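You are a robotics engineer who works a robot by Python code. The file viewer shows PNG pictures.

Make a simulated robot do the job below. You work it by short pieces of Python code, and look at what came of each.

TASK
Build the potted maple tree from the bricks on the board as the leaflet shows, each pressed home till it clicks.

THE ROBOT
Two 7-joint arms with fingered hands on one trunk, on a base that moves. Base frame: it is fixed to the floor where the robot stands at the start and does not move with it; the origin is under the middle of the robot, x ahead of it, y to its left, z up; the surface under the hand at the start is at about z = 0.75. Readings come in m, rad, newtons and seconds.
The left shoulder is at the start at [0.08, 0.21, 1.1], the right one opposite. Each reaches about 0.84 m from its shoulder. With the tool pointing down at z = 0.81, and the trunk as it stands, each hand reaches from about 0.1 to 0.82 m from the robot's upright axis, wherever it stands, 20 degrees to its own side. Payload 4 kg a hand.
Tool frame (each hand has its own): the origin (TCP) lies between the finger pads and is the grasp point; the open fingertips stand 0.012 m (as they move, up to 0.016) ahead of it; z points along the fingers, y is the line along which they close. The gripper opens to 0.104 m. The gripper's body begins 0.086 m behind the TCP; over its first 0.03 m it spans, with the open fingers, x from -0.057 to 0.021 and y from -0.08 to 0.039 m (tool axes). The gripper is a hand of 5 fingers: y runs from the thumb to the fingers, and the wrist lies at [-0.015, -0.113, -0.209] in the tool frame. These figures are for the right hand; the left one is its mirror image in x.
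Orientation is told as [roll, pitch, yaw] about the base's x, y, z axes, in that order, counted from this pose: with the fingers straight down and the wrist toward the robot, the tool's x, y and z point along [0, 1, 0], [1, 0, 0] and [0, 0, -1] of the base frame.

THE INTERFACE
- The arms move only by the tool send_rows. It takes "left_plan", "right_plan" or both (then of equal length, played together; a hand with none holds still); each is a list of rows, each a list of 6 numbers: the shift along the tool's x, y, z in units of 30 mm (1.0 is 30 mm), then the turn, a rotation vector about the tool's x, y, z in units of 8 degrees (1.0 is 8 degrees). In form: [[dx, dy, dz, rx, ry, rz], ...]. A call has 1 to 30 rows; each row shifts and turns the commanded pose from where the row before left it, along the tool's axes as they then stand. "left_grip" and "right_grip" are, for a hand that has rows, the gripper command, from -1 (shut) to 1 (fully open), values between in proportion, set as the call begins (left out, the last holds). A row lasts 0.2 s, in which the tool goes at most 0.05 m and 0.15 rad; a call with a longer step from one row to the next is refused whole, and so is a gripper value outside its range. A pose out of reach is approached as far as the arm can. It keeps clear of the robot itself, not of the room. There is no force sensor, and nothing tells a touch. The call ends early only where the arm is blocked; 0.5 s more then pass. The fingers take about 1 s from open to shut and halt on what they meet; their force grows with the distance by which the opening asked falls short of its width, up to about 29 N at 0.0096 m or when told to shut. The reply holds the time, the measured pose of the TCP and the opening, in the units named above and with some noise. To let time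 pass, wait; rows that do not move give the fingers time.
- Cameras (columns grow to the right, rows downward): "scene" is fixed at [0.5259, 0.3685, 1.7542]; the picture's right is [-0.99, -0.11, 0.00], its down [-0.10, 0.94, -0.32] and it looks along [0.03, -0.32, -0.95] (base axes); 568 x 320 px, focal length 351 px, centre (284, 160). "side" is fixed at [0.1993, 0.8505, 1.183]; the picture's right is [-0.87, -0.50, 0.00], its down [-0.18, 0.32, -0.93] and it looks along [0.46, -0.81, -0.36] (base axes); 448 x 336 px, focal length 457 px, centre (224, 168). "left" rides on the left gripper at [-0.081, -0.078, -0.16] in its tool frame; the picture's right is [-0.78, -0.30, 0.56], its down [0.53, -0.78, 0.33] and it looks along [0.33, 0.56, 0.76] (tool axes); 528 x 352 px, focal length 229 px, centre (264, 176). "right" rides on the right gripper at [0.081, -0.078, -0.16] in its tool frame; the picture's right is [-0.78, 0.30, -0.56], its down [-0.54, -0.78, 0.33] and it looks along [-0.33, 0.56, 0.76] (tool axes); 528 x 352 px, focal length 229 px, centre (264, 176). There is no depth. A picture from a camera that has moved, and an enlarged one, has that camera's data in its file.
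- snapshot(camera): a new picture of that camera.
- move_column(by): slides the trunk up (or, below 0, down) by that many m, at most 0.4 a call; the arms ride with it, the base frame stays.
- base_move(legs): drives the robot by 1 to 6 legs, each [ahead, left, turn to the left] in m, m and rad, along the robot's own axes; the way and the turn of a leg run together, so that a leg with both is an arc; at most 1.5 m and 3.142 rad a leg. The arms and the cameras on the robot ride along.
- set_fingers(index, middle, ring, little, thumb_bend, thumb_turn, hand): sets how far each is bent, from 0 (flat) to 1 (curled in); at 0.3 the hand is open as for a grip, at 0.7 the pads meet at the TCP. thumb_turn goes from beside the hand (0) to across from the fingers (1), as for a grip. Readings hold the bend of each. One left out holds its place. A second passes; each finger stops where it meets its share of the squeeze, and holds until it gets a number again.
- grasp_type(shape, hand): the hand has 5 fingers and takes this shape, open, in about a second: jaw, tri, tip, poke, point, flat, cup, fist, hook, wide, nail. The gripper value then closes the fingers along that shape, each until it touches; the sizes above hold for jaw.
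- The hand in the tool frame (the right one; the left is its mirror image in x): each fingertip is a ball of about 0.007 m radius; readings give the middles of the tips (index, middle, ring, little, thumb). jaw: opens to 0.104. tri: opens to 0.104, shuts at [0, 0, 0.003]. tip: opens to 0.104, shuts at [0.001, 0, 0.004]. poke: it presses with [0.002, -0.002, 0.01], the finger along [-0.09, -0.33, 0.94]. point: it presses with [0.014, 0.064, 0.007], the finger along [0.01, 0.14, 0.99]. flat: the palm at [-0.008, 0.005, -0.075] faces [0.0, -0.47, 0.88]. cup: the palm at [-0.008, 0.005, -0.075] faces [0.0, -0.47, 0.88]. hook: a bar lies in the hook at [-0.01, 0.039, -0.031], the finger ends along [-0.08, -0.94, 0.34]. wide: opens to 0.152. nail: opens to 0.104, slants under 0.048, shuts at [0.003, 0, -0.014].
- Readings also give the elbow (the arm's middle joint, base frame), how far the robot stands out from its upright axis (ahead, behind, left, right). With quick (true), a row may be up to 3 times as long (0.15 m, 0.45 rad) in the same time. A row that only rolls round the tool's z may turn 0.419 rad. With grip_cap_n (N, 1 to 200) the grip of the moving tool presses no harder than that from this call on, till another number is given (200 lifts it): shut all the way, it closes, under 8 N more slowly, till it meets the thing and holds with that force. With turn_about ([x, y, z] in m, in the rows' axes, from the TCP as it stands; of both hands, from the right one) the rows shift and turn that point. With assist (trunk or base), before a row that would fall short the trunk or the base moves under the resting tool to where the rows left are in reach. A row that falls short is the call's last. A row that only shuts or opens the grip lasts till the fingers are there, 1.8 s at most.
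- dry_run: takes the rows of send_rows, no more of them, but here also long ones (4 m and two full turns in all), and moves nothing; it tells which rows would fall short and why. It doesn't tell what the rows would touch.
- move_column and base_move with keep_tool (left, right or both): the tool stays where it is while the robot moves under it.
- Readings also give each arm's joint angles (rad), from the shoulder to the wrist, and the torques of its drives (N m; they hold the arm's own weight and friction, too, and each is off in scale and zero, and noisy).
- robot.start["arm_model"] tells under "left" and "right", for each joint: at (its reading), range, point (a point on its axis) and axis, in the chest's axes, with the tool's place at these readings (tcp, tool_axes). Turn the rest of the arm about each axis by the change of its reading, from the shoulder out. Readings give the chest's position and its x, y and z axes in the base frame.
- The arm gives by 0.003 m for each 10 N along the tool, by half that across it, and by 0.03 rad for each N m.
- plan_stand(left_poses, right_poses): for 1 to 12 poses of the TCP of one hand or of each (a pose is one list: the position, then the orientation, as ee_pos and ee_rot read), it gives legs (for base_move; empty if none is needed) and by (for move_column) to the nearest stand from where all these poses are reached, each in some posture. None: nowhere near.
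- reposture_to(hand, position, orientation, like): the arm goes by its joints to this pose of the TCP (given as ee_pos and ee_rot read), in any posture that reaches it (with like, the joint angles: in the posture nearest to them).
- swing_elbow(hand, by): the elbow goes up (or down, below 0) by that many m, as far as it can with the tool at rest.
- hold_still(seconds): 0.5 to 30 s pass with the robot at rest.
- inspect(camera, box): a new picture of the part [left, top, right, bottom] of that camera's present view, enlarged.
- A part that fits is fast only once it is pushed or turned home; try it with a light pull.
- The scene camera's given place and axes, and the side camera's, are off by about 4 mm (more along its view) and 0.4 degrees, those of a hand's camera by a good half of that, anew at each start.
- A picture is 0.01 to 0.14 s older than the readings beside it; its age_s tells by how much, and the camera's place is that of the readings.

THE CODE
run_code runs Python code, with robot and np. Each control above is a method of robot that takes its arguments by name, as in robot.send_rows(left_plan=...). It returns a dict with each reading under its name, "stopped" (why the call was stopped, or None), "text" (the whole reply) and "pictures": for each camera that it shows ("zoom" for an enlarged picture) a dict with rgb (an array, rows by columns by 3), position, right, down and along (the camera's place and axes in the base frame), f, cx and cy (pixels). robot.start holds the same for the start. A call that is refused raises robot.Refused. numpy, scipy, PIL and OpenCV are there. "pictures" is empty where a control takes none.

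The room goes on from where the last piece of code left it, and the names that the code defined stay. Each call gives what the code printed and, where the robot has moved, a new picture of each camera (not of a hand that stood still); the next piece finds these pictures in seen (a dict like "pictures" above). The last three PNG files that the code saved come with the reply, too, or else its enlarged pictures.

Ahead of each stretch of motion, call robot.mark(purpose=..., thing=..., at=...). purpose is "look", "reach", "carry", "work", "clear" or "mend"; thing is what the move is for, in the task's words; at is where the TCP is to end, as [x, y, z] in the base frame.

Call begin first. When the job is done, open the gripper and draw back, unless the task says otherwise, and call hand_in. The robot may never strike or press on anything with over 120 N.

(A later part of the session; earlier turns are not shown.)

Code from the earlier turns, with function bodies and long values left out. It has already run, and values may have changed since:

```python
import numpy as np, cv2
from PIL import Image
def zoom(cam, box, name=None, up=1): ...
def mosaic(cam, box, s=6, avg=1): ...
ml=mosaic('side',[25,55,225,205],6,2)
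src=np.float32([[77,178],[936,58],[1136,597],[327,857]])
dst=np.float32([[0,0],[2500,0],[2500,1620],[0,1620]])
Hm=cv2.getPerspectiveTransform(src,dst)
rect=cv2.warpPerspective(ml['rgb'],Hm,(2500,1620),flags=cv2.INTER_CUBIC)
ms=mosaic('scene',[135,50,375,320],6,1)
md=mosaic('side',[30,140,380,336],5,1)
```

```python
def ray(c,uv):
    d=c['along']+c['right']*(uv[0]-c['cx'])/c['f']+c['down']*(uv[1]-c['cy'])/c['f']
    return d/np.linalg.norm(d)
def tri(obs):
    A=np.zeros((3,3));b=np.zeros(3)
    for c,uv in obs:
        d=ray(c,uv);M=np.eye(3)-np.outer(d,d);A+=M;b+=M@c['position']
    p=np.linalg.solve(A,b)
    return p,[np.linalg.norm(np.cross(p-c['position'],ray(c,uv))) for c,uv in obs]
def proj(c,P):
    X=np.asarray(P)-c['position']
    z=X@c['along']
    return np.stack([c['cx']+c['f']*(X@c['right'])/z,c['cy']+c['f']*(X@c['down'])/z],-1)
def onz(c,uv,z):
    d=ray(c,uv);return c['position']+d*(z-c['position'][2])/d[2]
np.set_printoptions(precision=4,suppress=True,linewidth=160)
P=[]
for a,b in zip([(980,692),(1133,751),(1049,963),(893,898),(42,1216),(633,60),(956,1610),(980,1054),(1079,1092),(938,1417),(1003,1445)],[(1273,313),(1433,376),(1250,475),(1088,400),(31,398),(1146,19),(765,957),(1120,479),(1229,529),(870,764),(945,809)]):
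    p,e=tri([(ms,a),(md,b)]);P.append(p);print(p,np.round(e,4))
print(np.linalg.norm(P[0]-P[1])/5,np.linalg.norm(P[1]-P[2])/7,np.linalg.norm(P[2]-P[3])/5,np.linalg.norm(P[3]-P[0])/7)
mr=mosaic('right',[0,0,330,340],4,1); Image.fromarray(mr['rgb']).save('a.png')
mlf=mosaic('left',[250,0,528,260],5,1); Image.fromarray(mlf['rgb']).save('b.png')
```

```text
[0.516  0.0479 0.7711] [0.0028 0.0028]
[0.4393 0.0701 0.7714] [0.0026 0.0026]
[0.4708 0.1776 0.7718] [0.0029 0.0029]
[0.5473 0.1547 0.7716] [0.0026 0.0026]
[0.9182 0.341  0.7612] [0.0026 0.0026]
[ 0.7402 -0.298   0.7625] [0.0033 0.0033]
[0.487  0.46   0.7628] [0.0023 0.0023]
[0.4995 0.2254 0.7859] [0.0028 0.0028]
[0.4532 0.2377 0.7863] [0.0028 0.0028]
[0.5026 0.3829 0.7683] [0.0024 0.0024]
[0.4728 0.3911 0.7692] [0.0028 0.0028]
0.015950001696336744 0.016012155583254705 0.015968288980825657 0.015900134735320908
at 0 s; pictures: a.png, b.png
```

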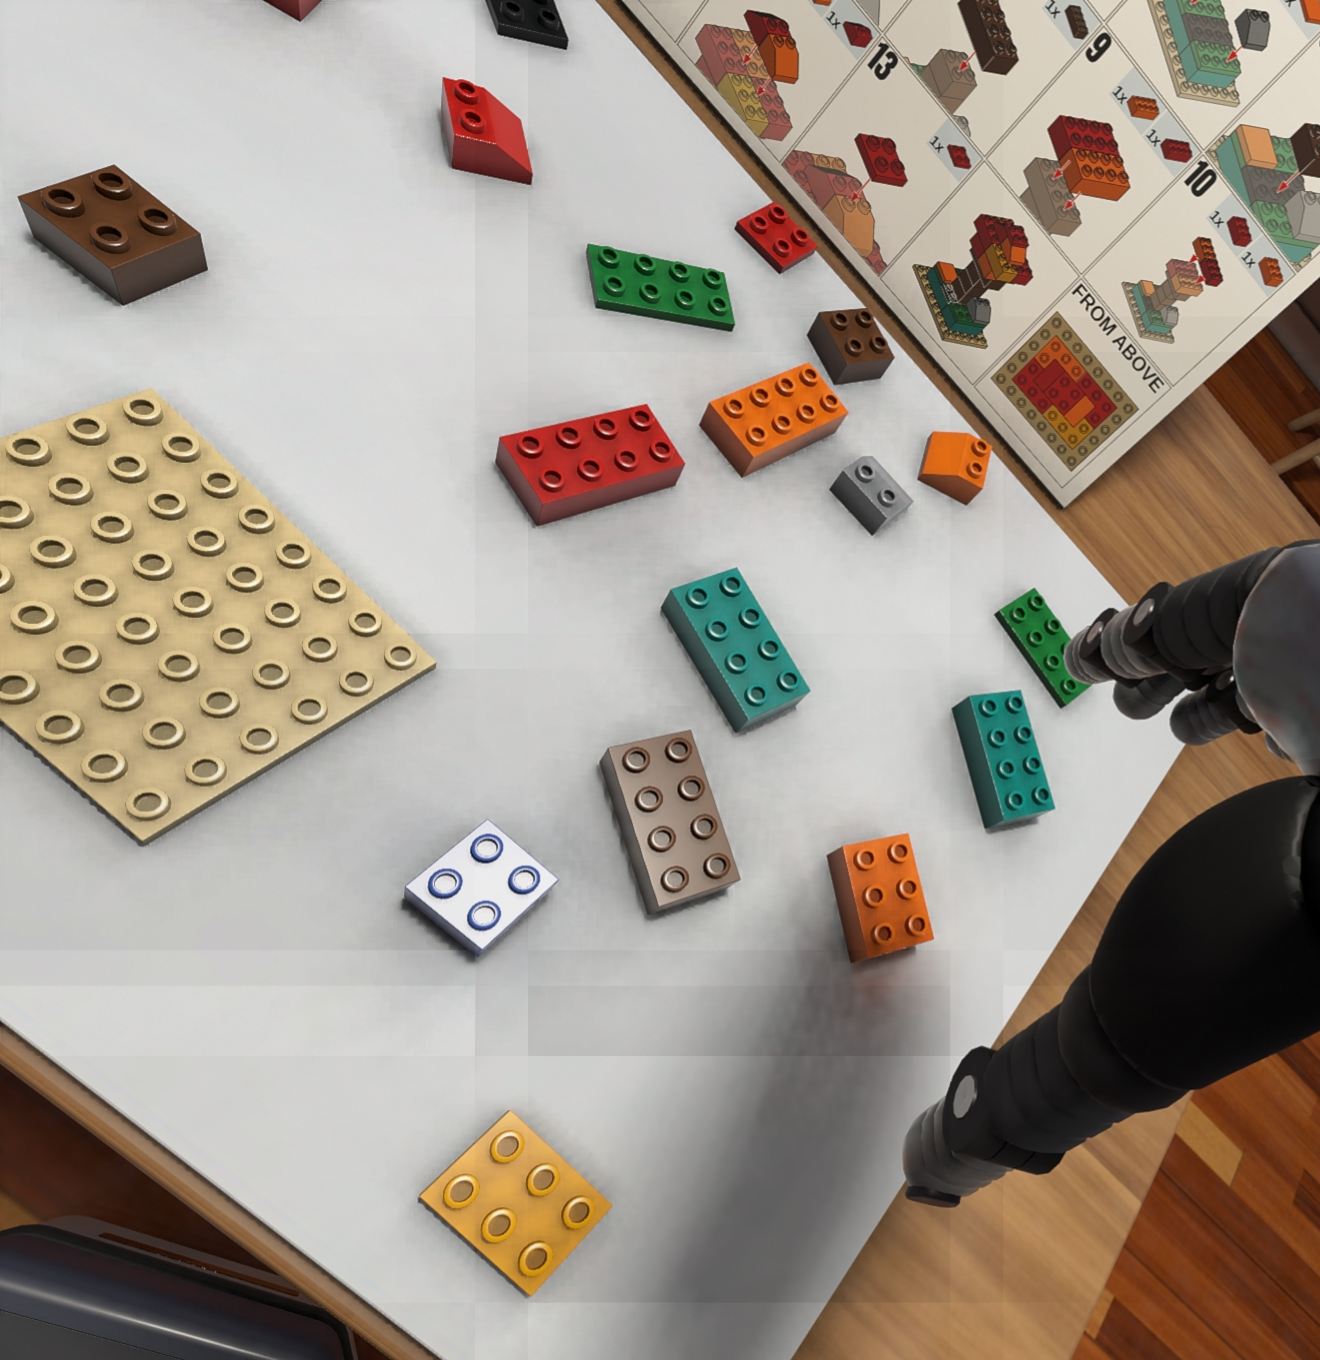

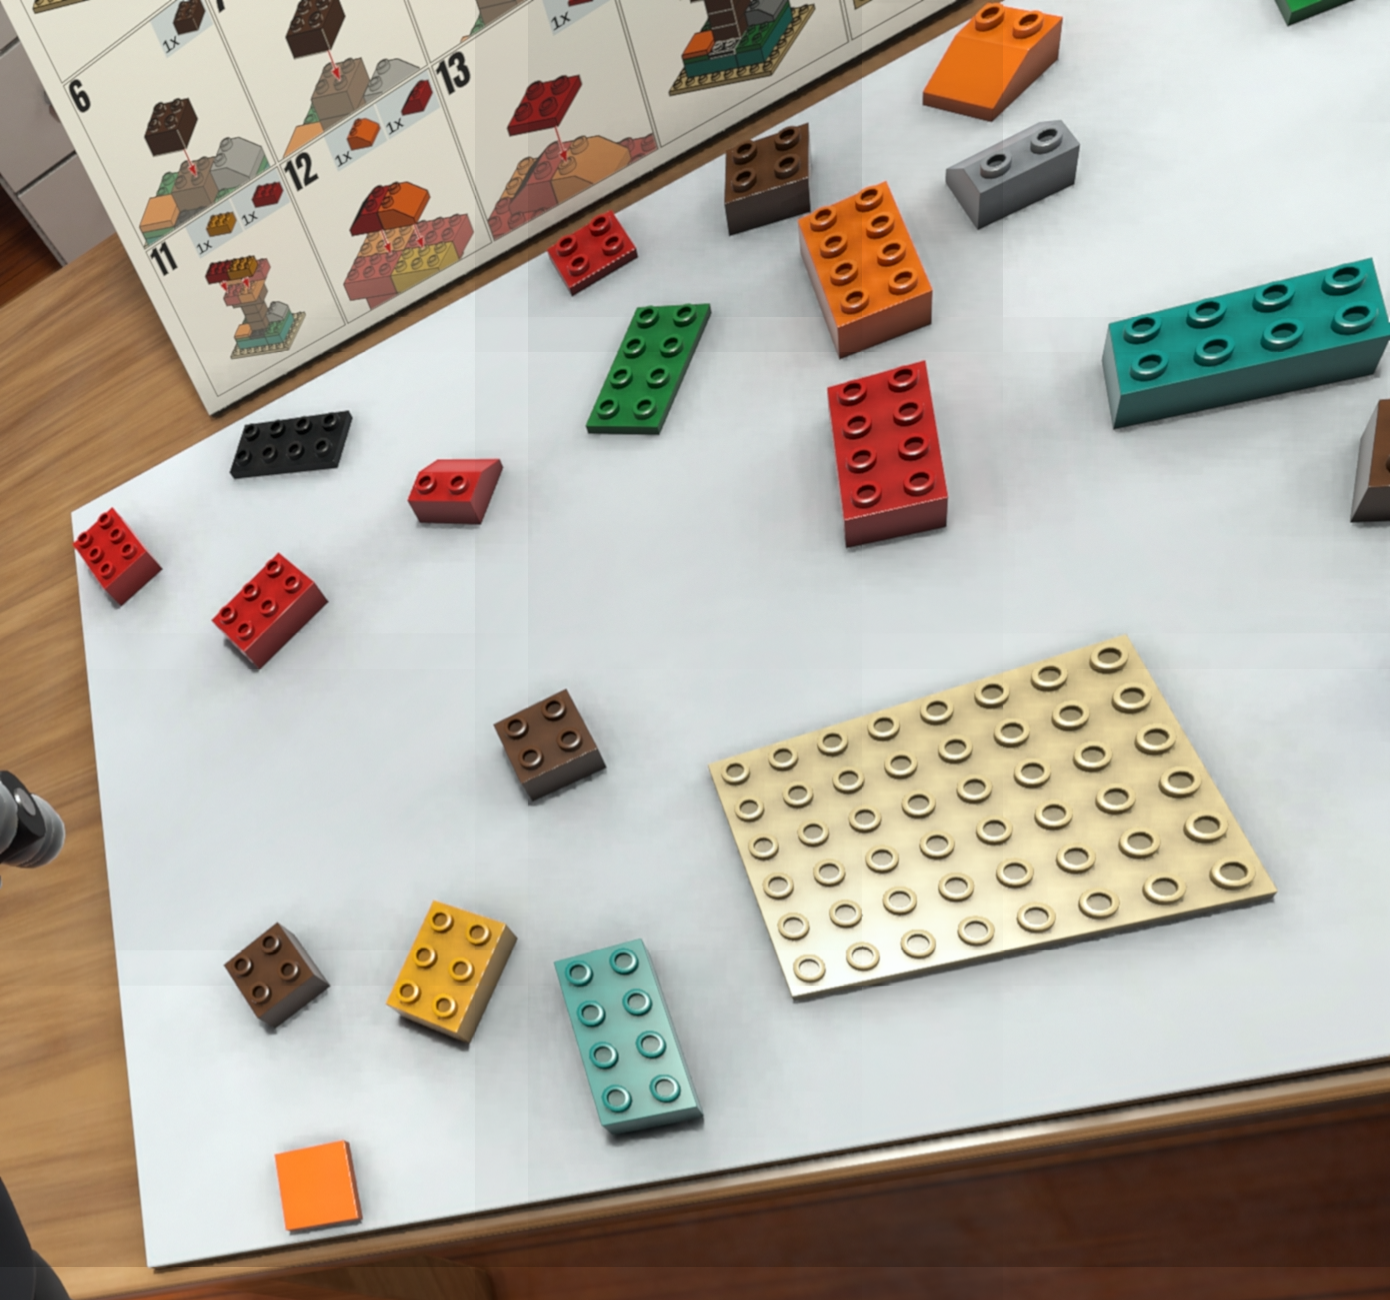

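```python
z=zoom('side',[160,228,235,284],'a.png',3)
z=zoom('side',[215,5,365,117],'b.png',2.5)
z=zoom('right',[210,100,430,320],'c.png',3)
```

```text
at 0 s; pictures: a.png, b.png, c.png
```

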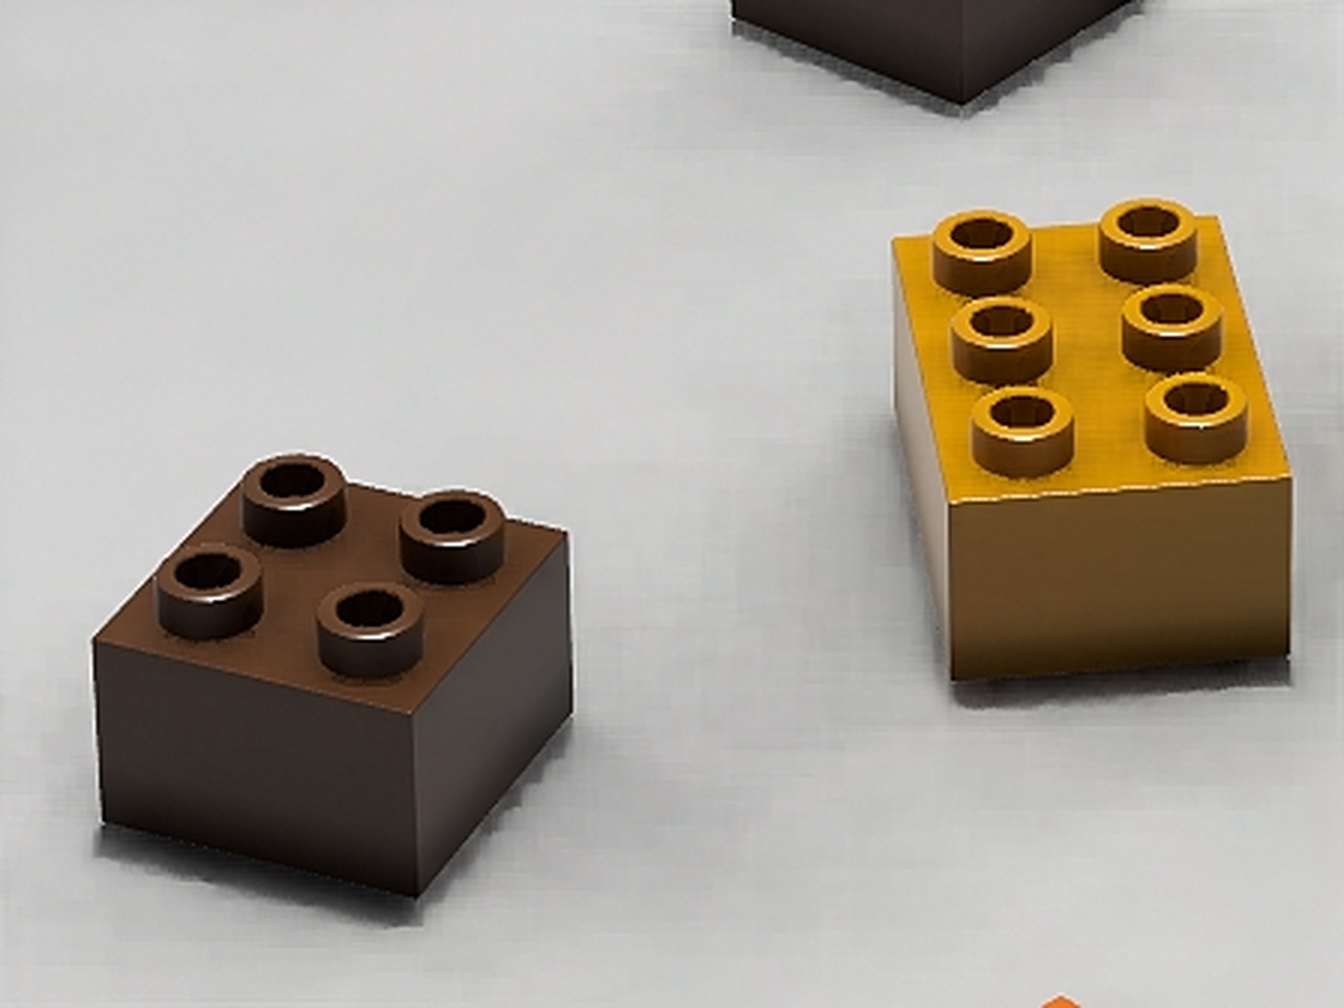

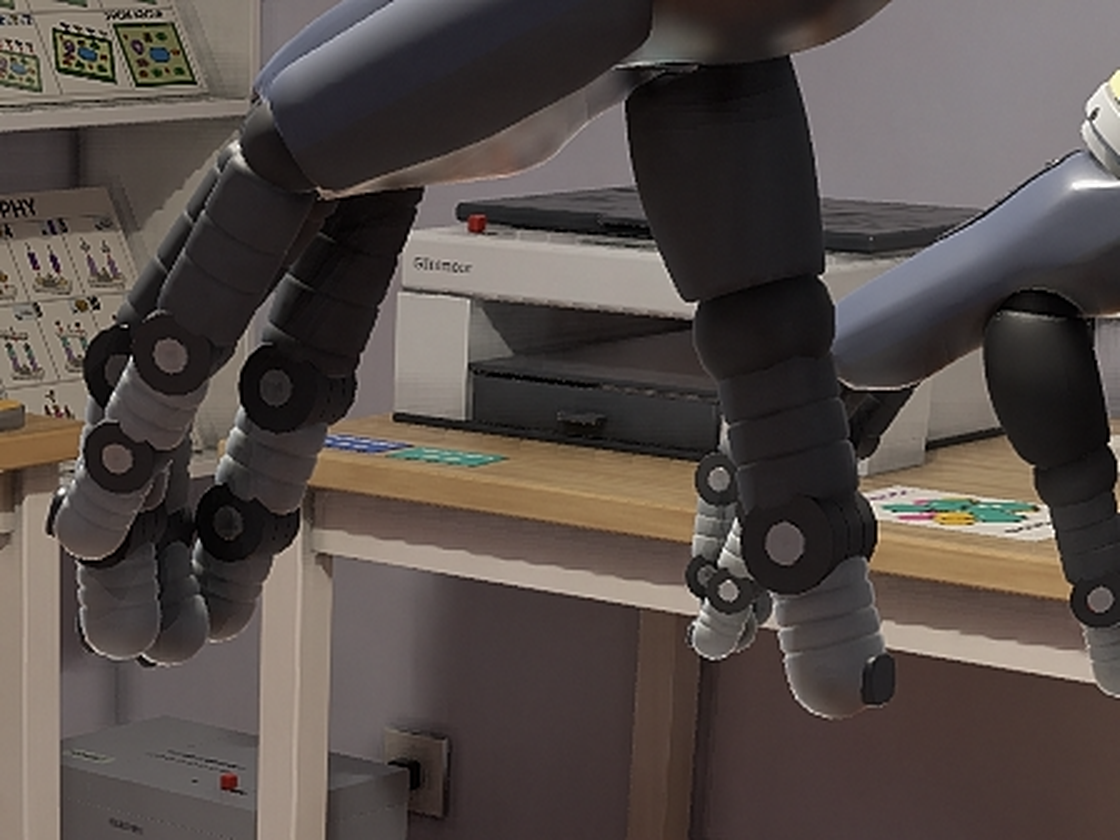

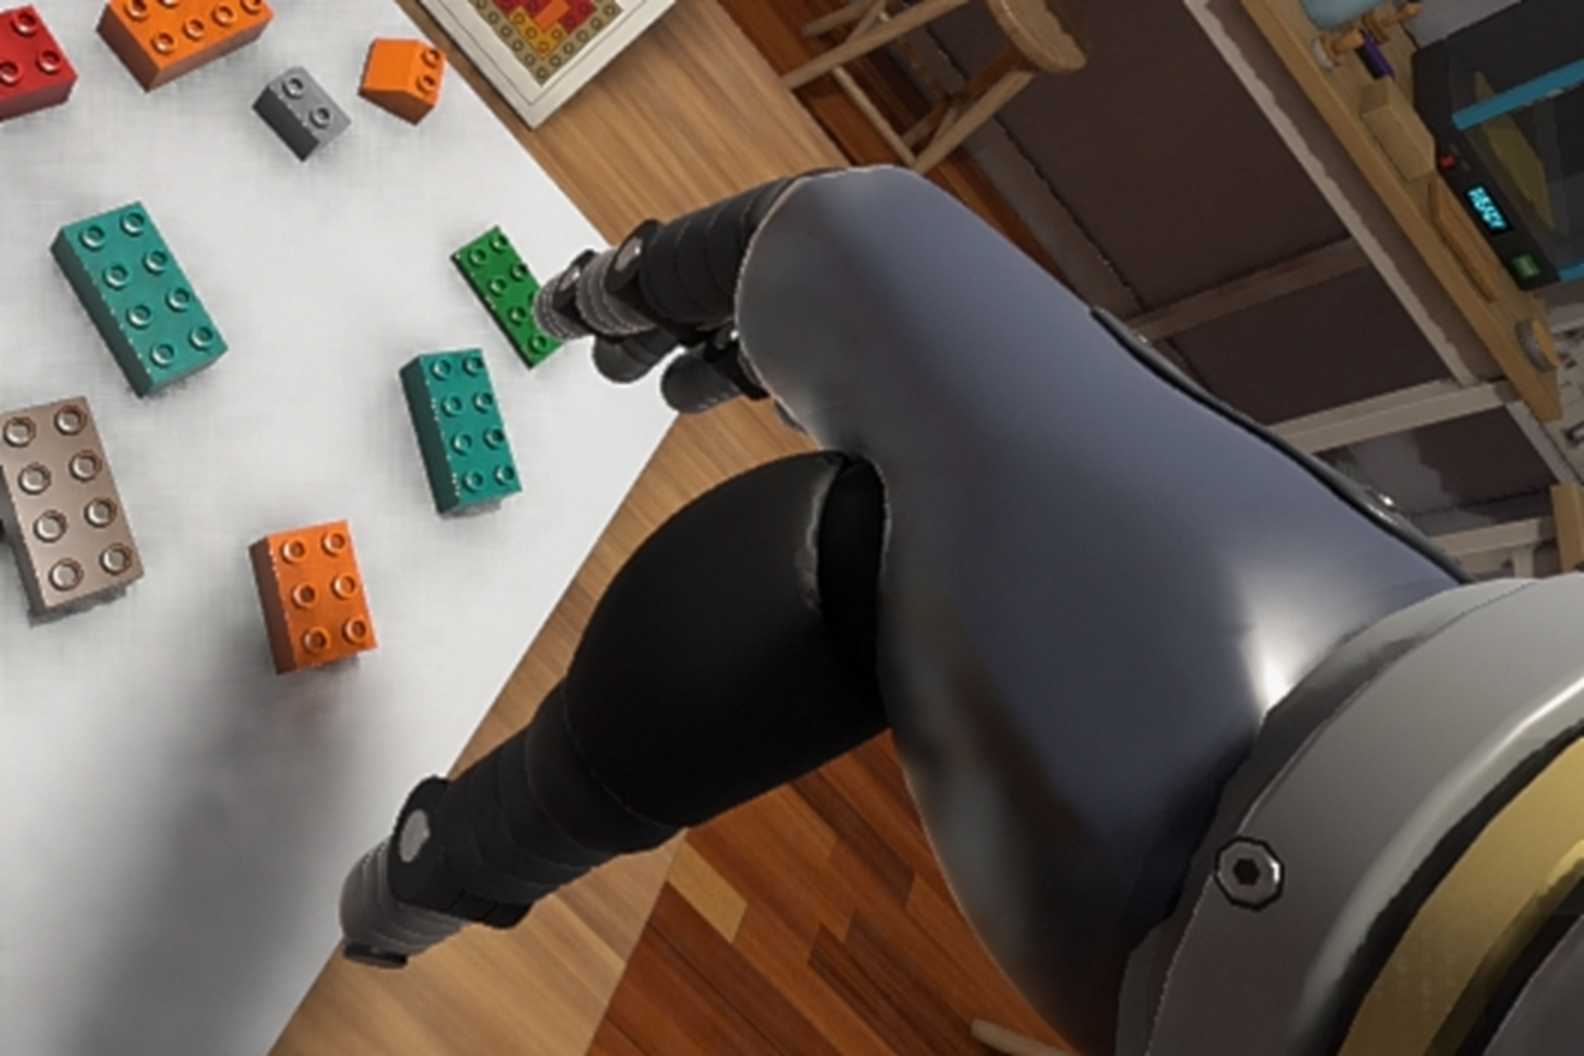

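```python
lib=r'''
import numpy as np, cv2
from scipy.spatial.transform import Rotation as Ro
from scipy.optimize import least_squares
from scipy.ndimage import map_coordinates
from PIL import Image
PIT=0.016
G=dict(hb=0.0192,hp=0.0064,hs=0.0045,ro=0.0047,ri=0.0031,gap=0.0001,lip=0.004)
def Rz(a):
    c,s=np.cos(a),np.sin(a);return np.array([[c,-s,0],[s,c,0],[0,0,1.]])
def proj(c,P):
    X=np.asarray(P)-c['position']
    z=X@c['along']
    return np.stack([c['cx']+c['f']*(X@c['right'])/z,c['cy']+c['f']*(X@c['down'])/z],-1)
def height(kind,g=G): return g['hb'] if kind in('brick','slope') else g['hp']
def studs(part):
    nx,ny,kind=part
    if kind=='tile': return np.zeros((0,2))
    if kind=='slope': return np.array([[-.008,-.008],[-.008,.008]])
    return np.array([[(i-(nx-1)/2)*PIT,(j-(ny-1)/2)*PIT] for i in range(nx) for j in range(ny)])
_mc={}
def model(part,g=G,step=0.002,nc=14):
    """edge samples: point, tangent, two face normals, tag"""
    key=(part,tuple(g.values()),step,nc)
    if key in _mc: return _mc[key]
    nx,ny,kind=part
    a=nx*PIT/2-g['gap'];b=ny*PIT/2-g['gap'];h=height(kind,g)
    P=[];T=[];N1=[];N2=[];tag=[]
    def seg(p,q,n1,n2,t,n):
        p=np.array(p,float);q=np.array(q,float)
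        for s in (np.arange(n)+.5)/n*0.9+0.05:
            P.append(p+(q-p)*s);T.append((q-p)/np.linalg.norm(q-p));N1.append(n1);N2.append(n2);tag.append(t)
    X,Y,Z=np.eye(3)
    na=int(nx*PIT/step);nb=int(ny*PIT/step);nh=9 if kind in('brick','slope') else 3
    if kind!='slope':
        for s in(-1,1):
            seg([-a,s*b,h],[a,s*b,h],Z,s*Y,0,na);seg([s*a,-b,h],[s*a,b,h],Z,s*X,0,nb)
            seg([-a,s*b,0],[a,s*b,0],-Z,s*Y,1,na);seg([s*a,-b,0],[s*a,b,0],-Z,s*X,1,nb)
            for t in(-1,1): seg([s*a,t*b,0],[s*a,t*b,h],s*X,t*Y,2,nh)
    else:
        l=g['lip'];ns=np.array([h-l,0,a]);ns/=np.linalg.norm(ns)
        seg([-a,-b,h],[-a,b,h],Z,-X,0,nb);seg([0,-b,h],[0,b,h],Z,ns,0,nb);seg([a,-b,l],[a,b,l],X,ns,0,nb)
        for s in(-1,1):
            seg([-a,s*b,h],[0,s*b,h],Z,s*Y,0,8);seg([0,s*b,h],[a,s*b,l],ns,s*Y,0,10)
            seg([-a,s*b,0],[a,s*b,0],-Z,s*Y,1,na);seg([s*a,-b,0],[s*a,b,0],-Z,s*X,1,nb)
            seg([-a,s*b,0],[-a,s*b,h],-X,s*Y,2,nh);seg([a,s*b,0],[a,s*b,l],X,s*Y,2,2)
    for sx,sy in studs(part):
        for th in np.arange(nc)*2*np.pi/nc:
            c,s=np.cos(th),np.sin(th)
            for r,t in((g['ri'],3),(g['ro'],4)):
                P.append([sx+r*c,sy+r*s,h+g['hs']]);T.append([-s,c,0]);N1.append(Z);N2.append(Z);tag.append(t)
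    out=tuple(np.array(v,float) for v in(P,T,N1,N2))+(np.array(tag),)
    if len(_mc)>400:_mc.clear()
    _mc[key]=out
    return out
def hit_box(o,P,R,p,lo,hi):
    """is the segment from the eye o to P blocked by the box"""
    ol=(o-p)@R;Pl=(P-p)@R;d=Pl-ol
    d=np.where(np.abs(d)<1e-9,1e-9,d)
    t1=(lo-ol)/d;t2=(hi-ol)/d
    tn=np.minimum(t1,t2).max(1);tf=np.maximum(t1,t2).min(1)
    return (tn<tf)&(tf>0)&(tn<1)
def hit_caps(o,P,a,b,r):
    m=np.zeros(len(P),bool);d=P-o;L=np.linalg.norm(d,axis=1);d=d/L[:,None]
    for s in np.linspace(0,1,max(2,int(np.linalg.norm(b-a)/r*2)+1)):
        c=a+(b-a)*s-o;t=d@c
        m|=(t<L+r)&(np.linalg.norm(c-d*t[:,None],axis=1)<r)
    return m
def visible(cam,part,R,p,occ=(),caps=(),tags=(0,1,2,3)):
    P,T,N1,N2,tag=model(part)
    W=P@R.T+p;v=cam['position']-W;v/=np.linalg.norm(v,axis=1)[:,None]
    d1=np.sum((N1@R.T)*v,1);d2=np.sum((N2@R.T)*v,1)
    ok=((d1>0.03)|(d2>0.03))&np.isin(tag,tags)
    # drop the farther of two edges of a face seen edge-on
    h=height(part[2]);o=(cam['position']-p)@R
    for sx,sy in studs(part):
        dd=o-P
        for zz in(h+0.0005,h+G['hs']/2,h+G['hs']):
            t=(zz-P[:,2])/dd[:,2];q=P[:,:2]+dd[:,:2]*t[:,None]
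            ok&=~((tag<3)&(t>0)&(np.hypot(q[:,0]-sx,q[:,1]-sy)<G['ro']+0.0008))
    for (pt,R2,p2) in occ:
        a=pt[0]*PIT/2-0.0006;b=pt[1]*PIT/2-0.0006
        ok&=~hit_box(cam['position'],W,R2,p2,np.array([-a,-b,0.0006]),np.array([a,b,height(pt[2])-0.0006]))
    for a,b,r in caps: ok&=~hit_caps(cam['position'],W,a,b,r)
    uv=proj(cam,W);H,Wd=cam['rgb'].shape[:2]
    ok&=(uv[:,0]>6)&(uv[:,0]<Wd-6)&(uv[:,1]>6)&(uv[:,1]<H-6)&((W-cam['position'])@cam['along']>0.02)
    return np.where(ok)[0]
def prep(cam,sig=0.9):
    if '_g' not in cam:
        im=np.sqrt(cam['rgb'].astype(np.float32)+4)*12
        cam['_g']=cv2.GaussianBlur(im,(0,0),sig)
    return cam['_g']
def match(cam,part,R,p,idx,rng,thr=2.0):
    P,T,_,_,tag=model(part)
    W=P[idx]@R.T+p;uv=proj(cam,W);t=proj(cam,W+1e-4*T[idx]@R.T)-uv;t/=np.linalg.norm(t,axis=1)[:,None]+1e-12
    n=np.stack([-t[:,1],t[:,0]],1)
    im=prep(cam);s=np.arange(-rng-1,rng+1.01,0.5)
    prof=0
    for k in(-1.,0,1.):
        q=uv[:,None]+n[:,None]*s[None,:,None]+k*t[:,None]-0.5
        prof=prof+np.stack([map_coordinates(im[...,c],[q[...,1],q[...,0]],order=1,mode='nearest') for c in range(3)],-1)/3
    g=np.linalg.norm(prof[:,2:]-prof[:,:-2],axis=2);s=s[1:-1]
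    pk=np.zeros_like(g,bool);pk[:,1:-1]=(g[:,1:-1]>=g[:,:-2])&(g[:,1:-1]>g[:,2:])
    sc=np.where(pk,g,0)*np.exp(-0.5*(s/(0.7*rng))**2)
    j=sc.argmax(1).clip(1,len(s)-2);i=np.arange(len(j))
    a,b,c=g[i,j-1],g[i,j],g[i,j+1]
    off=s[j]+0.5*np.clip(0.5*(a-c)/np.minimum(a-2*b+c,-1e-6),-.5,.5)
    ok=(sc[i,j]>0)&(b>thr)
    w=np.minimum(b/8,1)
    return idx[ok],(uv+n*off[:,None])[ok],n[ok],w[ok]
def adj(cam,d):
    c=dict(cam);R=Ro.from_rotvec(d[3:6]).as_matrix()
    c['position']=cam['position']+d[:3]
    for k in('right','down','along'):c[k]=R@cam[k]
    return c
def draw(cam,items,name=None,up=1,crop=None,tags=(0,1,2,3),col=(0,255,255),caps=()):
    im=cam['rgb'].copy();o=np.zeros(2)
    if crop is not None:
        x0,y0,x1,y1=[int(max(0,v)) for v in crop];im=im[y0:y1,x0:x1];o=np.array([x0,y0])
    im=cv2.resize(im,None,fx=up,fy=up,interpolation=cv2.INTER_CUBIC)
    for k,(part,R,p) in enumerate(items):
        idx=visible(cam,part,R,p,occ=[it for j,it in enumerate(items) if j!=k],tags=tags,caps=caps)
        for u in (proj(cam,model(part)[0][idx]@R.T+p)-o)*up-0.5:
            cv2.circle(im,(int(u[0]*16),int(u[1]*16)),16,col,-1,cv2.LINE_AA,4)
    if name: Image.fromarray(im).save(name)
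    return im
'''
open('lib.py','w').write(lib); exec(lib)
ZB=0.762
spec={
'base':((8,6,'plate'),[(980,692),(1133,751),(1049,963),(893,898)]),
'green1':((4,2,'plate'),[(694,205),(720,219),(671,288),(645,274)]),
'teal1':((4,2,'brick'),[(861,220),(878,241),(801,285),(785,264)]),
'orange23':((3,2,'brick'),[(1019,290),(1037,312),(986,344),(969,321)]),
'teal2':((4,2,'brick'),[(870,450),(896,468),(837,538),(812,520)]),
'brown24':((4,2,'brick'),[(1038,443),(1060,464),(989,522),(968,500)]),
'yplate':((3,2,'plate'),[(1268,441),(1298,453),(1276,511),(1246,499)]),
'blue':((2,2,'brick'),[(1099,548),(1130,557),(1121,586),(1090,577)]),
'brownA':((2,2,'brick'),[(462,500),(486,521),(464,543),(440,523)]),
'orange24':((4,2,'brick'),[(570,516),(554,542),(638,584),(654,558)]),
'red24':((4,2,'brick'),[(722,614),(703,640),(783,692),(802,666)]),
'redplate':((2,2,'plate'),[(361,622),(392,632),(380,660),(350,651)]),
'green2':((4,2,'plate'),[(515,650),(487,666),(535,745),(564,728)]),
'black':((4,2,'plate'),[(288,912),(308,938),(225,1006),(205,981)]),
'brownB':((2,2,'brick'),[(761,958),(795,967),(786,1000),(752,992)]),
'teal3':((4,2,'brick'),[(980,1054),(968,1087),(1067,1126),(1079,1092)]),
'red23a':((3,2,'brick'),[(407,1058),(441,1055),(444,1125),(409,1129)]),
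'red23b':((3,2,'brick'),[(145,1176),(141,1212),(213,1212),(216,1175)]),
'yellow23':((3,2,'brick'),[(889,1130),(859,1150),(896,1212),(926,1193)]),
'brownC':((2,2,'brick'),[(770,1297),(807,1296),(808,1334),(771,1335)]),
'tile':((2,2,'tile'),[(962,1350),(1027,1375),(1003,1445),(938,1417)]),
'oslope':((2,2,'slope'),[(516,373),(547,370),(535,420)]),
'gslope':((2,2,'slope'),[(640,436),(627,462),(595,445)]),
'rslope':((2,2,'slope'),[(468,894),(497,875),(465,855)]),
}
PART={k:v[0] for k,v in spec.items()};POSE={}
for k,(part,pts) in spec.items():
    z=ZB+height(part[2])+(0 if part[2]=='tile' else G['hs'])
    W=np.array([onz(ms,u,z) for u in pts])
    if part[2]=='slope':
        m=(W[0]+W[1])/2;d=W[1]-W[0];d=np.array([-d[1],d[0],0]);d/=np.linalg.norm(d)
        if d@(W[2]-m)<0:d=-d
        c=m+0.008*d
    else:
        c=W.mean(0);d=W[3]+W[2]-W[0]-W[1]
    POSE[k]=np.array([c[0],c[1],np.arctan2(d[1],d[0])])
    print(k,POSE[k][:2],round(np.degrees(POSE[k][2]),1))
def item(k): return (PART[k],Rz(POSE[k][2]),np.array([POSE[k][0],POSE[k][1],ZB]))
# first camera alignment by hand-picked studs
def stud_w(k,uv):
    part,R,p=item(k);S=np.c_[studs(part),np.full(len(studs(part)),height(part[2])+G['hs'])]@R.T+p
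    return S[np.argmin(np.linalg.norm(proj(ms,S)-uv,axis=1))]
corr={'side':(md,[('base',(980,692),(1273,313)),('base',(1133,751),(1433,376)),('base',(1049,963),(1250,475)),('base',(893,898),(1088,400)),('teal3',(980,1054),(1120,479)),('red23b',(141,1212),(125,368)),('brownC',(808,1334),(752,608)),('teal1',(785,264),(1213,73))]),
'right':(mr,[('base',(980,692),(400,656)),('base',(1133,751),(148,803)),('base',(893,898),(141,409)),('rslope',(468,894),(465,90)),('oslope',(516,373),(982,445)),('yplate',(1298,453),(535,1258)),('orange23',(1019,290),(916,924))]),
'left':(mlf,[('base',(980,692),(1108,657)),('base',(1133,751),(1232,873)),('base',(893,898),(735,772)),('rslope',(468,894),(425,483)),('oslope',(516,373),(988,15)),('brownC',(808,1334),(260,992)),('red23b',(141,1212),(84,538))])}
D0={'scene':np.zeros(6)}
for n,(c,L) in corr.items():
    W=np.array([stud_w(k,a) for k,a,b in L]);U=np.array([b for k,a,b in L],float)
    s=least_squares(lambda d:np.r_[(proj(adj(c,d),W)-U).ravel(),d[:3]/0.005,d[3:]/0.008],np.zeros(6))
    D0[n]=s.x;print(n,s.x,np.round(s.fun[:-6],1))
```

```text
base [0.4958 0.1143] 73.6
green1 [ 0.6978 -0.1786] 65.5
teal1 [ 0.6182 -0.1763] 39.4
orange23 [ 0.5263 -0.1489] 40.8
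teal2 [ 0.591  -0.0425] 58.9
brown24 [ 0.5122 -0.0575] 47.3
yplate [ 0.3824 -0.0808] 74.1
blue [ 0.4611 -0.0174] 78.4
brownA [ 0.7821 -0.0065] 56.2
orange24 [0.7103 0.0008] 158.5
red24 [0.6304 0.0461] 152.1
redplate [0.8197 0.0563] 79.5
green2 [0.7392 0.0766] 129.1
black [0.8432 0.2178] 48.4
brownB [0.6   0.203] 82.3
teal3 [0.4808 0.2406] 165.1
red23a [0.7506 0.271 ] 102.4
red23b [0.852  0.3274] -173.4
yellow23 [0.536  0.2829] 127.5
brownC [0.5744 0.3493] 98.7
tile [0.486  0.3736] 75.2
oslope [ 0.7601 -0.0839] 102.4
gslope [ 0.7115 -0.057 ] -16.4
rslope [0.7464 0.1676] -48.9
side [ 0.0061  0.0015 -0.0014 -0.0013  0.0012 -0.0002] [-0.2 -2.8  0.7 -1.4 -0.6 -0.8 -1.5 -1.7 -0.6  1.6  0.  -1.4  1.2  2.8  1.2  3.7]
right [ 0.0045  0.0124  0.0066  0.0057 -0.0007  0.0036] [ 1.1 -0.3 -1.5  2.3  0.9 -0.5  0.6 -0.2 -2.1 -0.2 -1.5 -1.6  2.9  0.1]
left [ 0.0088  0.0072  0.0047 -0.002   0.0003  0.0009] [ 0.5 -0.6  0.1  0.5 -2.2 -1.   0.1 -1.1  0.5  0.6  0.8  1.   0.2  0.6]
at 0 s; pictures: none, as the robot has not moved
```

```python
import time
CAMS={'scene':ms,'side':md,'right':mr,'left':mlf}
for c in CAMS.values(): prep(c)
names=list(PART); gk=['hb','hp','hs','ri','gap','lip']
SIG={'scene':[.004,.004,.006,.007,.007,.007],'side':[.005,.005,.005,.007,.007,.007],'right':[.002]*3+[.004]*3,'left':[.002]*3+[.004]*3}
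def pack(): return np.r_[np.concatenate([D0[c] for c in CAMS]),np.concatenate([POSE[k] for k in names]),ZB,[G[k] for k in gk]]
def bundle(rng,tags=(0,1,2,3),fixg=False):
    global ZB
    M=[]
    for ci,(cn,c0) in enumerate(CAMS.items()):
        c=adj(c0,D0[cn])
        for ki,k in enumerate(names):
            part,R,p=item(k)
            occ=[item(j) for j in names if j!=k and np.linalg.norm(POSE[j][:2]-POSE[k][:2])<0.12]
            idx=visible(c,part,R,p,occ,tags=tags)
            if len(idx)<10: continue
            M.append((ci,ki)+match(c,part,R,p,idx,rng))
    g0=dict(G); base={};
    for part in set(PART.values()):
        P0=model(part,g0)[0]; dP=[]
        for k in gk:
            g=dict(g0);g[k]+=1e-4;dP.append((model(part,g)[0]-P0)/1e-4)
        base[part]=(P0,np.array(dP))
    x0=pack();n=len(names)
    def res(x):
        cs=[adj(c0,x[6*i:6*i+6]) for i,c0 in enumerate(CAMS.values())]
        dg=x[-len(gk):]-x0[-len(gk):];zb=x[-len(gk)-1];out=[]
        Pm={pt:b[0]+np.tensordot(dg,b[1],1) for pt,b in base.items()}
        for ci,ki,idx,uv,nn,w in M:
            q=x[24+3*ki:27+3*ki]
            W=Pm[PART[names[ki]]][idx]@Rz(q[2]).T+[q[0],q[1],zb]
            out.append(np.sum((proj(cs[ci],W)-uv)*nn,1)*w)
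        return np.concatenate(out)
    x=x0.copy()
    pri=np.zeros(len(x));pri[:24]=1/np.concatenate([SIG[c] for c in CAMS]);pri[-len(gk):]=1/(1e-6 if fixg else 0.001)
    mu=np.zeros(len(x));mu[-len(gk):]=x0[-len(gk):]
    for it in range(3):
        r=res(x);J=np.stack([(res(x+1e-6*e)-r)/1e-6 for e in np.eye(len(x))],1)
        w=1/(1+(r/max(0.5,rng/4))**2)
        x=x-np.linalg.solve(J.T@(J*w[:,None])+np.diag(pri**2),J.T@(r*w)+pri**2*(x-mu))
    r=res(x)
    for i,c in enumerate(CAMS):D0[c]=x[6*i:6*i+6]
    for i,k in enumerate(names):POSE[k]=x[24+3*i:27+3*i]
    ZB=x[-len(gk)-1]
    for i,k in enumerate(gk):G[k]=float(x[-len(gk)+i])
    print(rng,len(r),'med',np.median(np.abs(r)).round(3),'ZB',round(ZB,5),{k:round(G[k]*1000,2) for k in gk})
t=time.time()
bundle(6,fixg=True);bundle(4);bundle(3);bundle(2);bundle(2)
print(time.time()-t)
for c in D0:print(c,D0[c])
for k in names:print(k,POSE[k][:2],round(np.degrees(POSE[k][2]),2))
items=[item(k) for k in names]
draw(adj(md,D0['side']),items,'a.png',up=1.5,crop=[620,150,1550,860])
draw(adj(mr,D0['right']),items,'b.png',up=1.3,crop=[0,50,1150,1000]);
```

```text
6 19693 med 0.714 ZB 0.75227 {'hb': 19.2, 'hp': 6.4, 'hs': 4.5, 'ri': 3.1, 'gap': 0.1, 'lip': 4.0}
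4 19681 med 0.268 ZB 0.75599 {'hb': 18.79, 'hp': 5.98, 'hs': 4.33, 'ri': 2.91, 'gap': 0.36, 'lip': 5.94}
3 19594 med 0.213 ZB 0.75631 {'hb': 18.77, 'hp': 5.96, 'hs': 4.36, 'ri': 2.88, 'gap': 0.37, 'lip': 6.71}
2 19386 med 0.201 ZB 0.75627 {'hb': 18.78, 'hp': 5.97, 'hs': 4.37, 'ri': 2.88, 'gap': 0.37, 'lip': 6.72}
2 19382 med 0.2 ZB 0.75626 {'hb': 18.78, 'hp': 5.97, 'hs': 4.37, 'ri': 2.88, 'gap': 0.37, 'lip': 6.72}
24.017765522003174
scene [-0.0046 -0.0038 -0.0016 -0.0059 -0.0017 -0.0012]
side [ 0.0001 -0.0037 -0.0062 -0.0013 -0.0015 -0.0011]
right [-0.0016  0.0029  0.0023 -0.0013 -0.0038  0.0026]
left [ 0.0027 -0.0014 -0.0011 -0.0053 -0.0038 -0.0009]
base [0.492  0.1029] 73.64
green1 [ 0.6954 -0.1933] 64.87
teal1 [ 0.6155 -0.1911] 40.7
orange23 [ 0.5224 -0.1623] 39.98
teal2 [ 0.5877 -0.0562] 59.12
brown24 [ 0.5082 -0.0707] 46.95
yplate [ 0.3773 -0.0949] 72.17
blue [ 0.4567 -0.0299] 76.49
brownA [ 0.7809 -0.0192] 56.34
orange24 [ 0.7082 -0.0119] 159.04
red24 [0.6275 0.0341] 151.26
redplate [0.8187 0.0442] 79.41
green2 [0.7376 0.0646] 129.08
black [0.8427 0.2068] 47.88
brownB [0.5974 0.1924] 81.81
teal3 [0.4773 0.2305] 164.72
red23a [0.7489 0.2606] 102.27
red23b [0.8516 0.3176] -173.5
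yellow23 [0.5327 0.273 ] 127.49
brownC [0.5716 0.3398] 97.61
tile [0.4829 0.3643] 74.11
oslope [ 0.759  -0.0981] 102.47
gslope [ 0.7096 -0.0705] -15.75
rslope [0.7446 0.1566] -48.25
at 0 s; pictures: a.png, b.png
```

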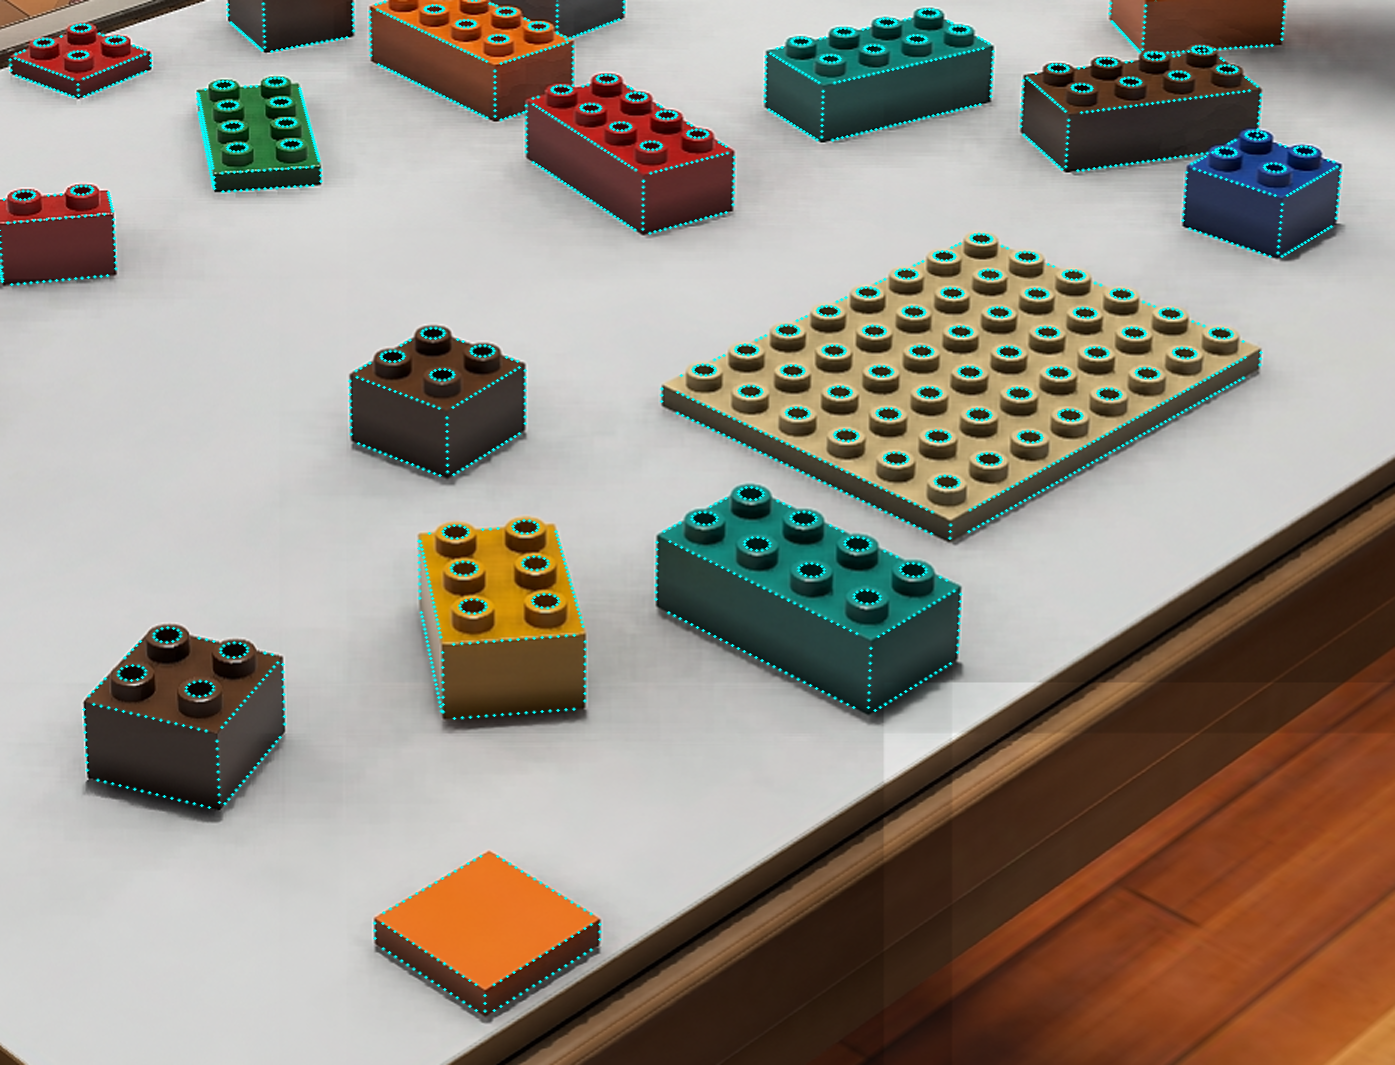

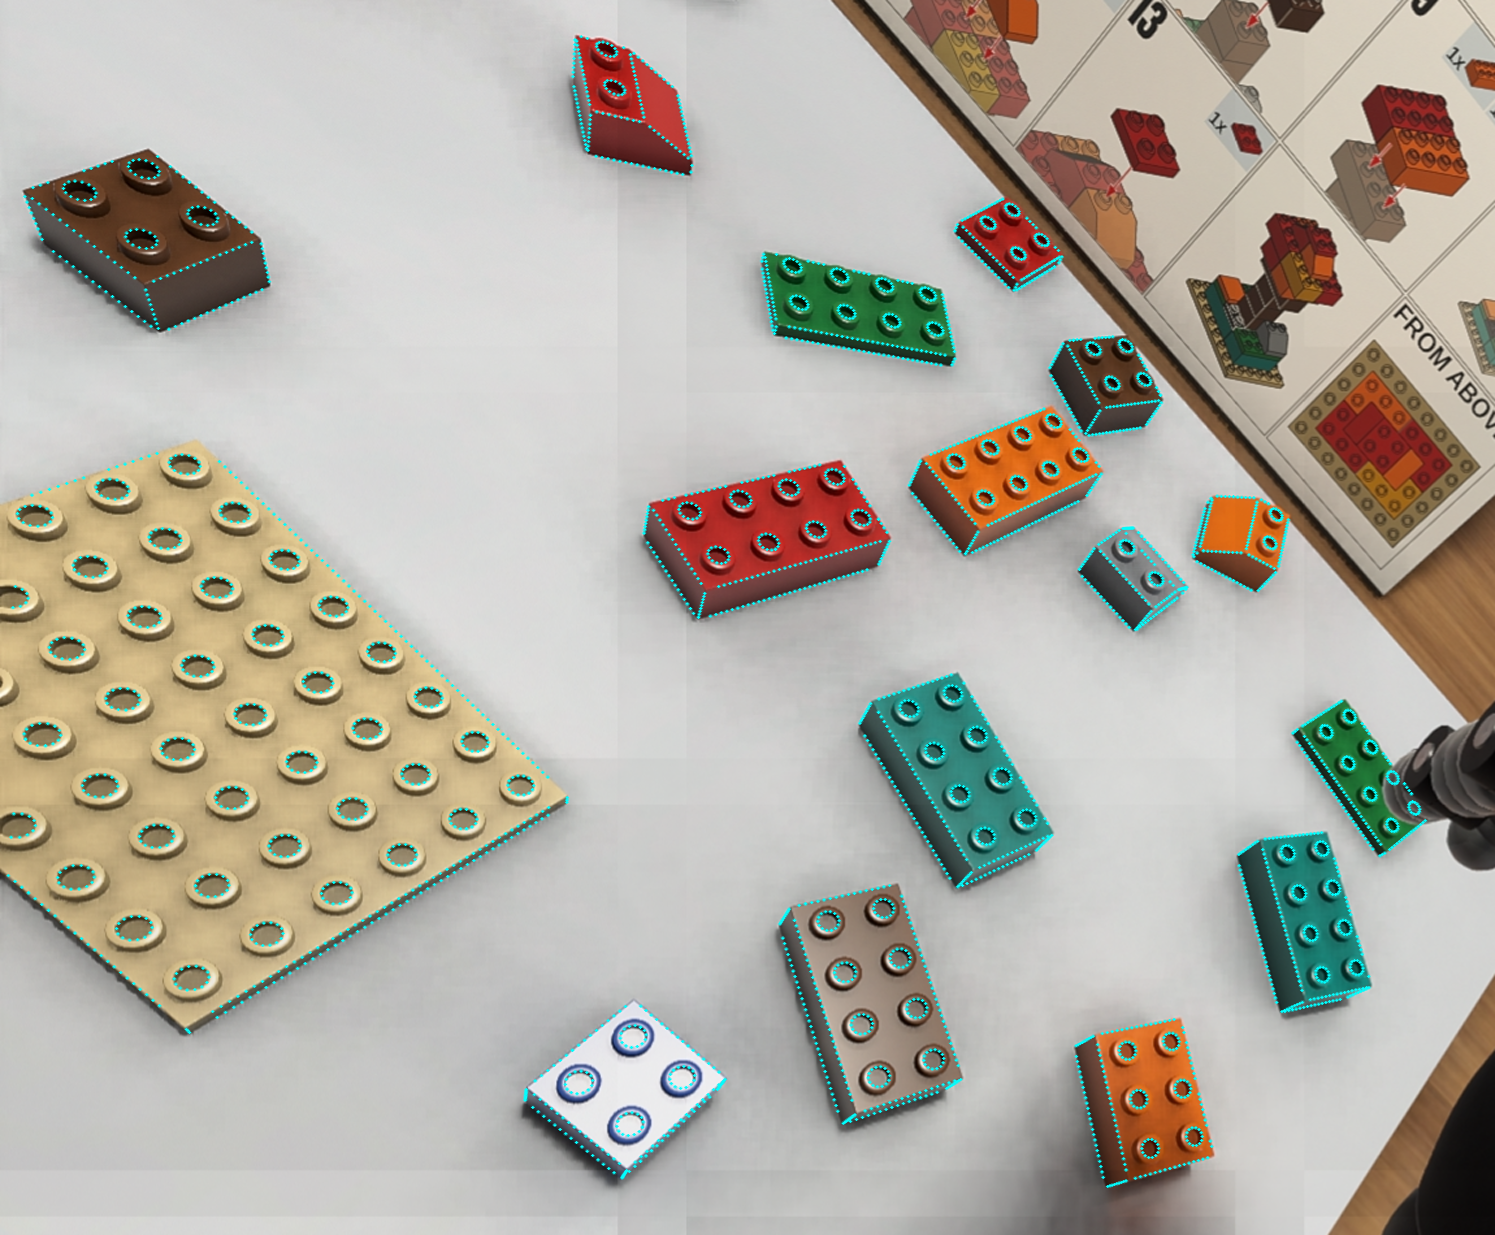

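```python
sc0=adj(robot.snapshot(camera='scene')['pictures']['scene'],D0['scene'])
msA=adj(ms,D0['scene']);mdA=adj(md,D0['side']);mlA=adj(ml,D0['side'])
print('board',[onz(msA,u,0.756)[:2] for u in [(42,1216),(633,60),(1409,327),(956,1610)]])
print('leaflet bottom',onz(msA,(108,1002),0.752),onz(msA,(488,277),0.752))
m2=mosaic('scene',[30,0,568,320],3); m2A=adj(m2,D0['scene']); Image.fromarray(m2['rgb']).save('a.png')
z=zoom('side',[300,150,448,336],'b.png',2)
z=zoom('left',[280,200,528,352],'c.png',2)
AM=robot.start['arm_model']
def fk(hand,q,full=False):
    m=AM[hand];R=np.eye(3);t=np.zeros(3);pts=[];axs=[]
    for i in range(7):
        a=np.array(m['axis'][i]);a/=np.linalg.norm(a);p=np.array(m['point'][i])
        pts.append(R@p+t);axs.append(R@a)
        th=q[i]-m['at'][i];K=np.array([[0,-a[2],a[1]],[a[2],0,-a[0]],[-a[1],a[0],0]])
        Ri=np.eye(3)+np.sin(th)*K+(1-np.cos(th))*K@K
        t=R@(p-Ri@p)+t;R=R@Ri
    P=R@np.array(m['tcp'])+t;Rt=R@np.array(m['tool_axes']).T
    return (P,Rt,np.array(pts),np.array(axs)) if full else (P,Rt)
R0=np.array([[0,1,0],[1,0,0],[0,0,-1.]]).T
def Rrpy(rpy): return Ro.from_euler('xyz',rpy).as_matrix()@R0
def rpy_of(R): return Ro.from_matrix(R@R0.T).as_euler('xyz')
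def Ryaw(deg): return Rrpy([0,0,np.radians(deg)])
def ik(hand,P,R,q0,marg=0.08,n=60):
    lo,hi=np.array(AM[hand]['range']).T;lo=lo+marg;hi=hi-marg
    q=np.clip(q0,lo,hi)
    for it in range(n):
        p,r,pts,axs=fk(hand,q,True)
        e=np.r_[P-p,0.25*Ro.from_matrix(R@r.T).as_rotvec()]
        if np.linalg.norm(e)<3e-4:break
        J=np.r_[np.cross(axs,p-pts).T,0.25*axs.T];free=np.ones(7,bool)
        for k in range(3):
            Jf=J*free;dq=Jf.T@np.linalg.solve(Jf@Jf.T+2e-4*np.eye(6),e)
            bad=((q<=lo)&(dq<0))|((q>=hi)&(dq>0))
            if not bad.any():break
            free&=~bad
        dq*=min(1,0.4/np.abs(dq).max());q=np.clip(q+dq,lo,hi)
    return q,np.linalg.norm(e)
print(fk('left',AM['left']['at']))
print(robot.dry_run(right_plan=[[0,0,3,0,0,0]])['text'])
```

```text
board [array([0.919 , 0.3326]), array([ 0.7413, -0.3124]), array([ 0.3085, -0.1922]), array([0.4859, 0.4521])]
leaflet bottom [0.9129 0.2323 0.752 ] [ 0.7993 -0.1717  0.752 ]
(array([ 0.4162,  0.3008, -0.0351]), array([[-0.0001,  1.    ,  0.0035],
       [ 1.    ,  0.0001,  0.0016],
       [ 0.0016,  0.0035, -1.    ]]))
every row is in reach
right fingertips at the last pose, as now bent (base frame): [[0.526, -0.122, 0.884], [0.527, -0.139, 0.883], [0.527, -0.156, 0.887], [0.525, -0.171, 0.906], [0.409, -0.128, 0.885]]
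at 0 s; pictures: scene, side, a.png, b.png, c.png
```

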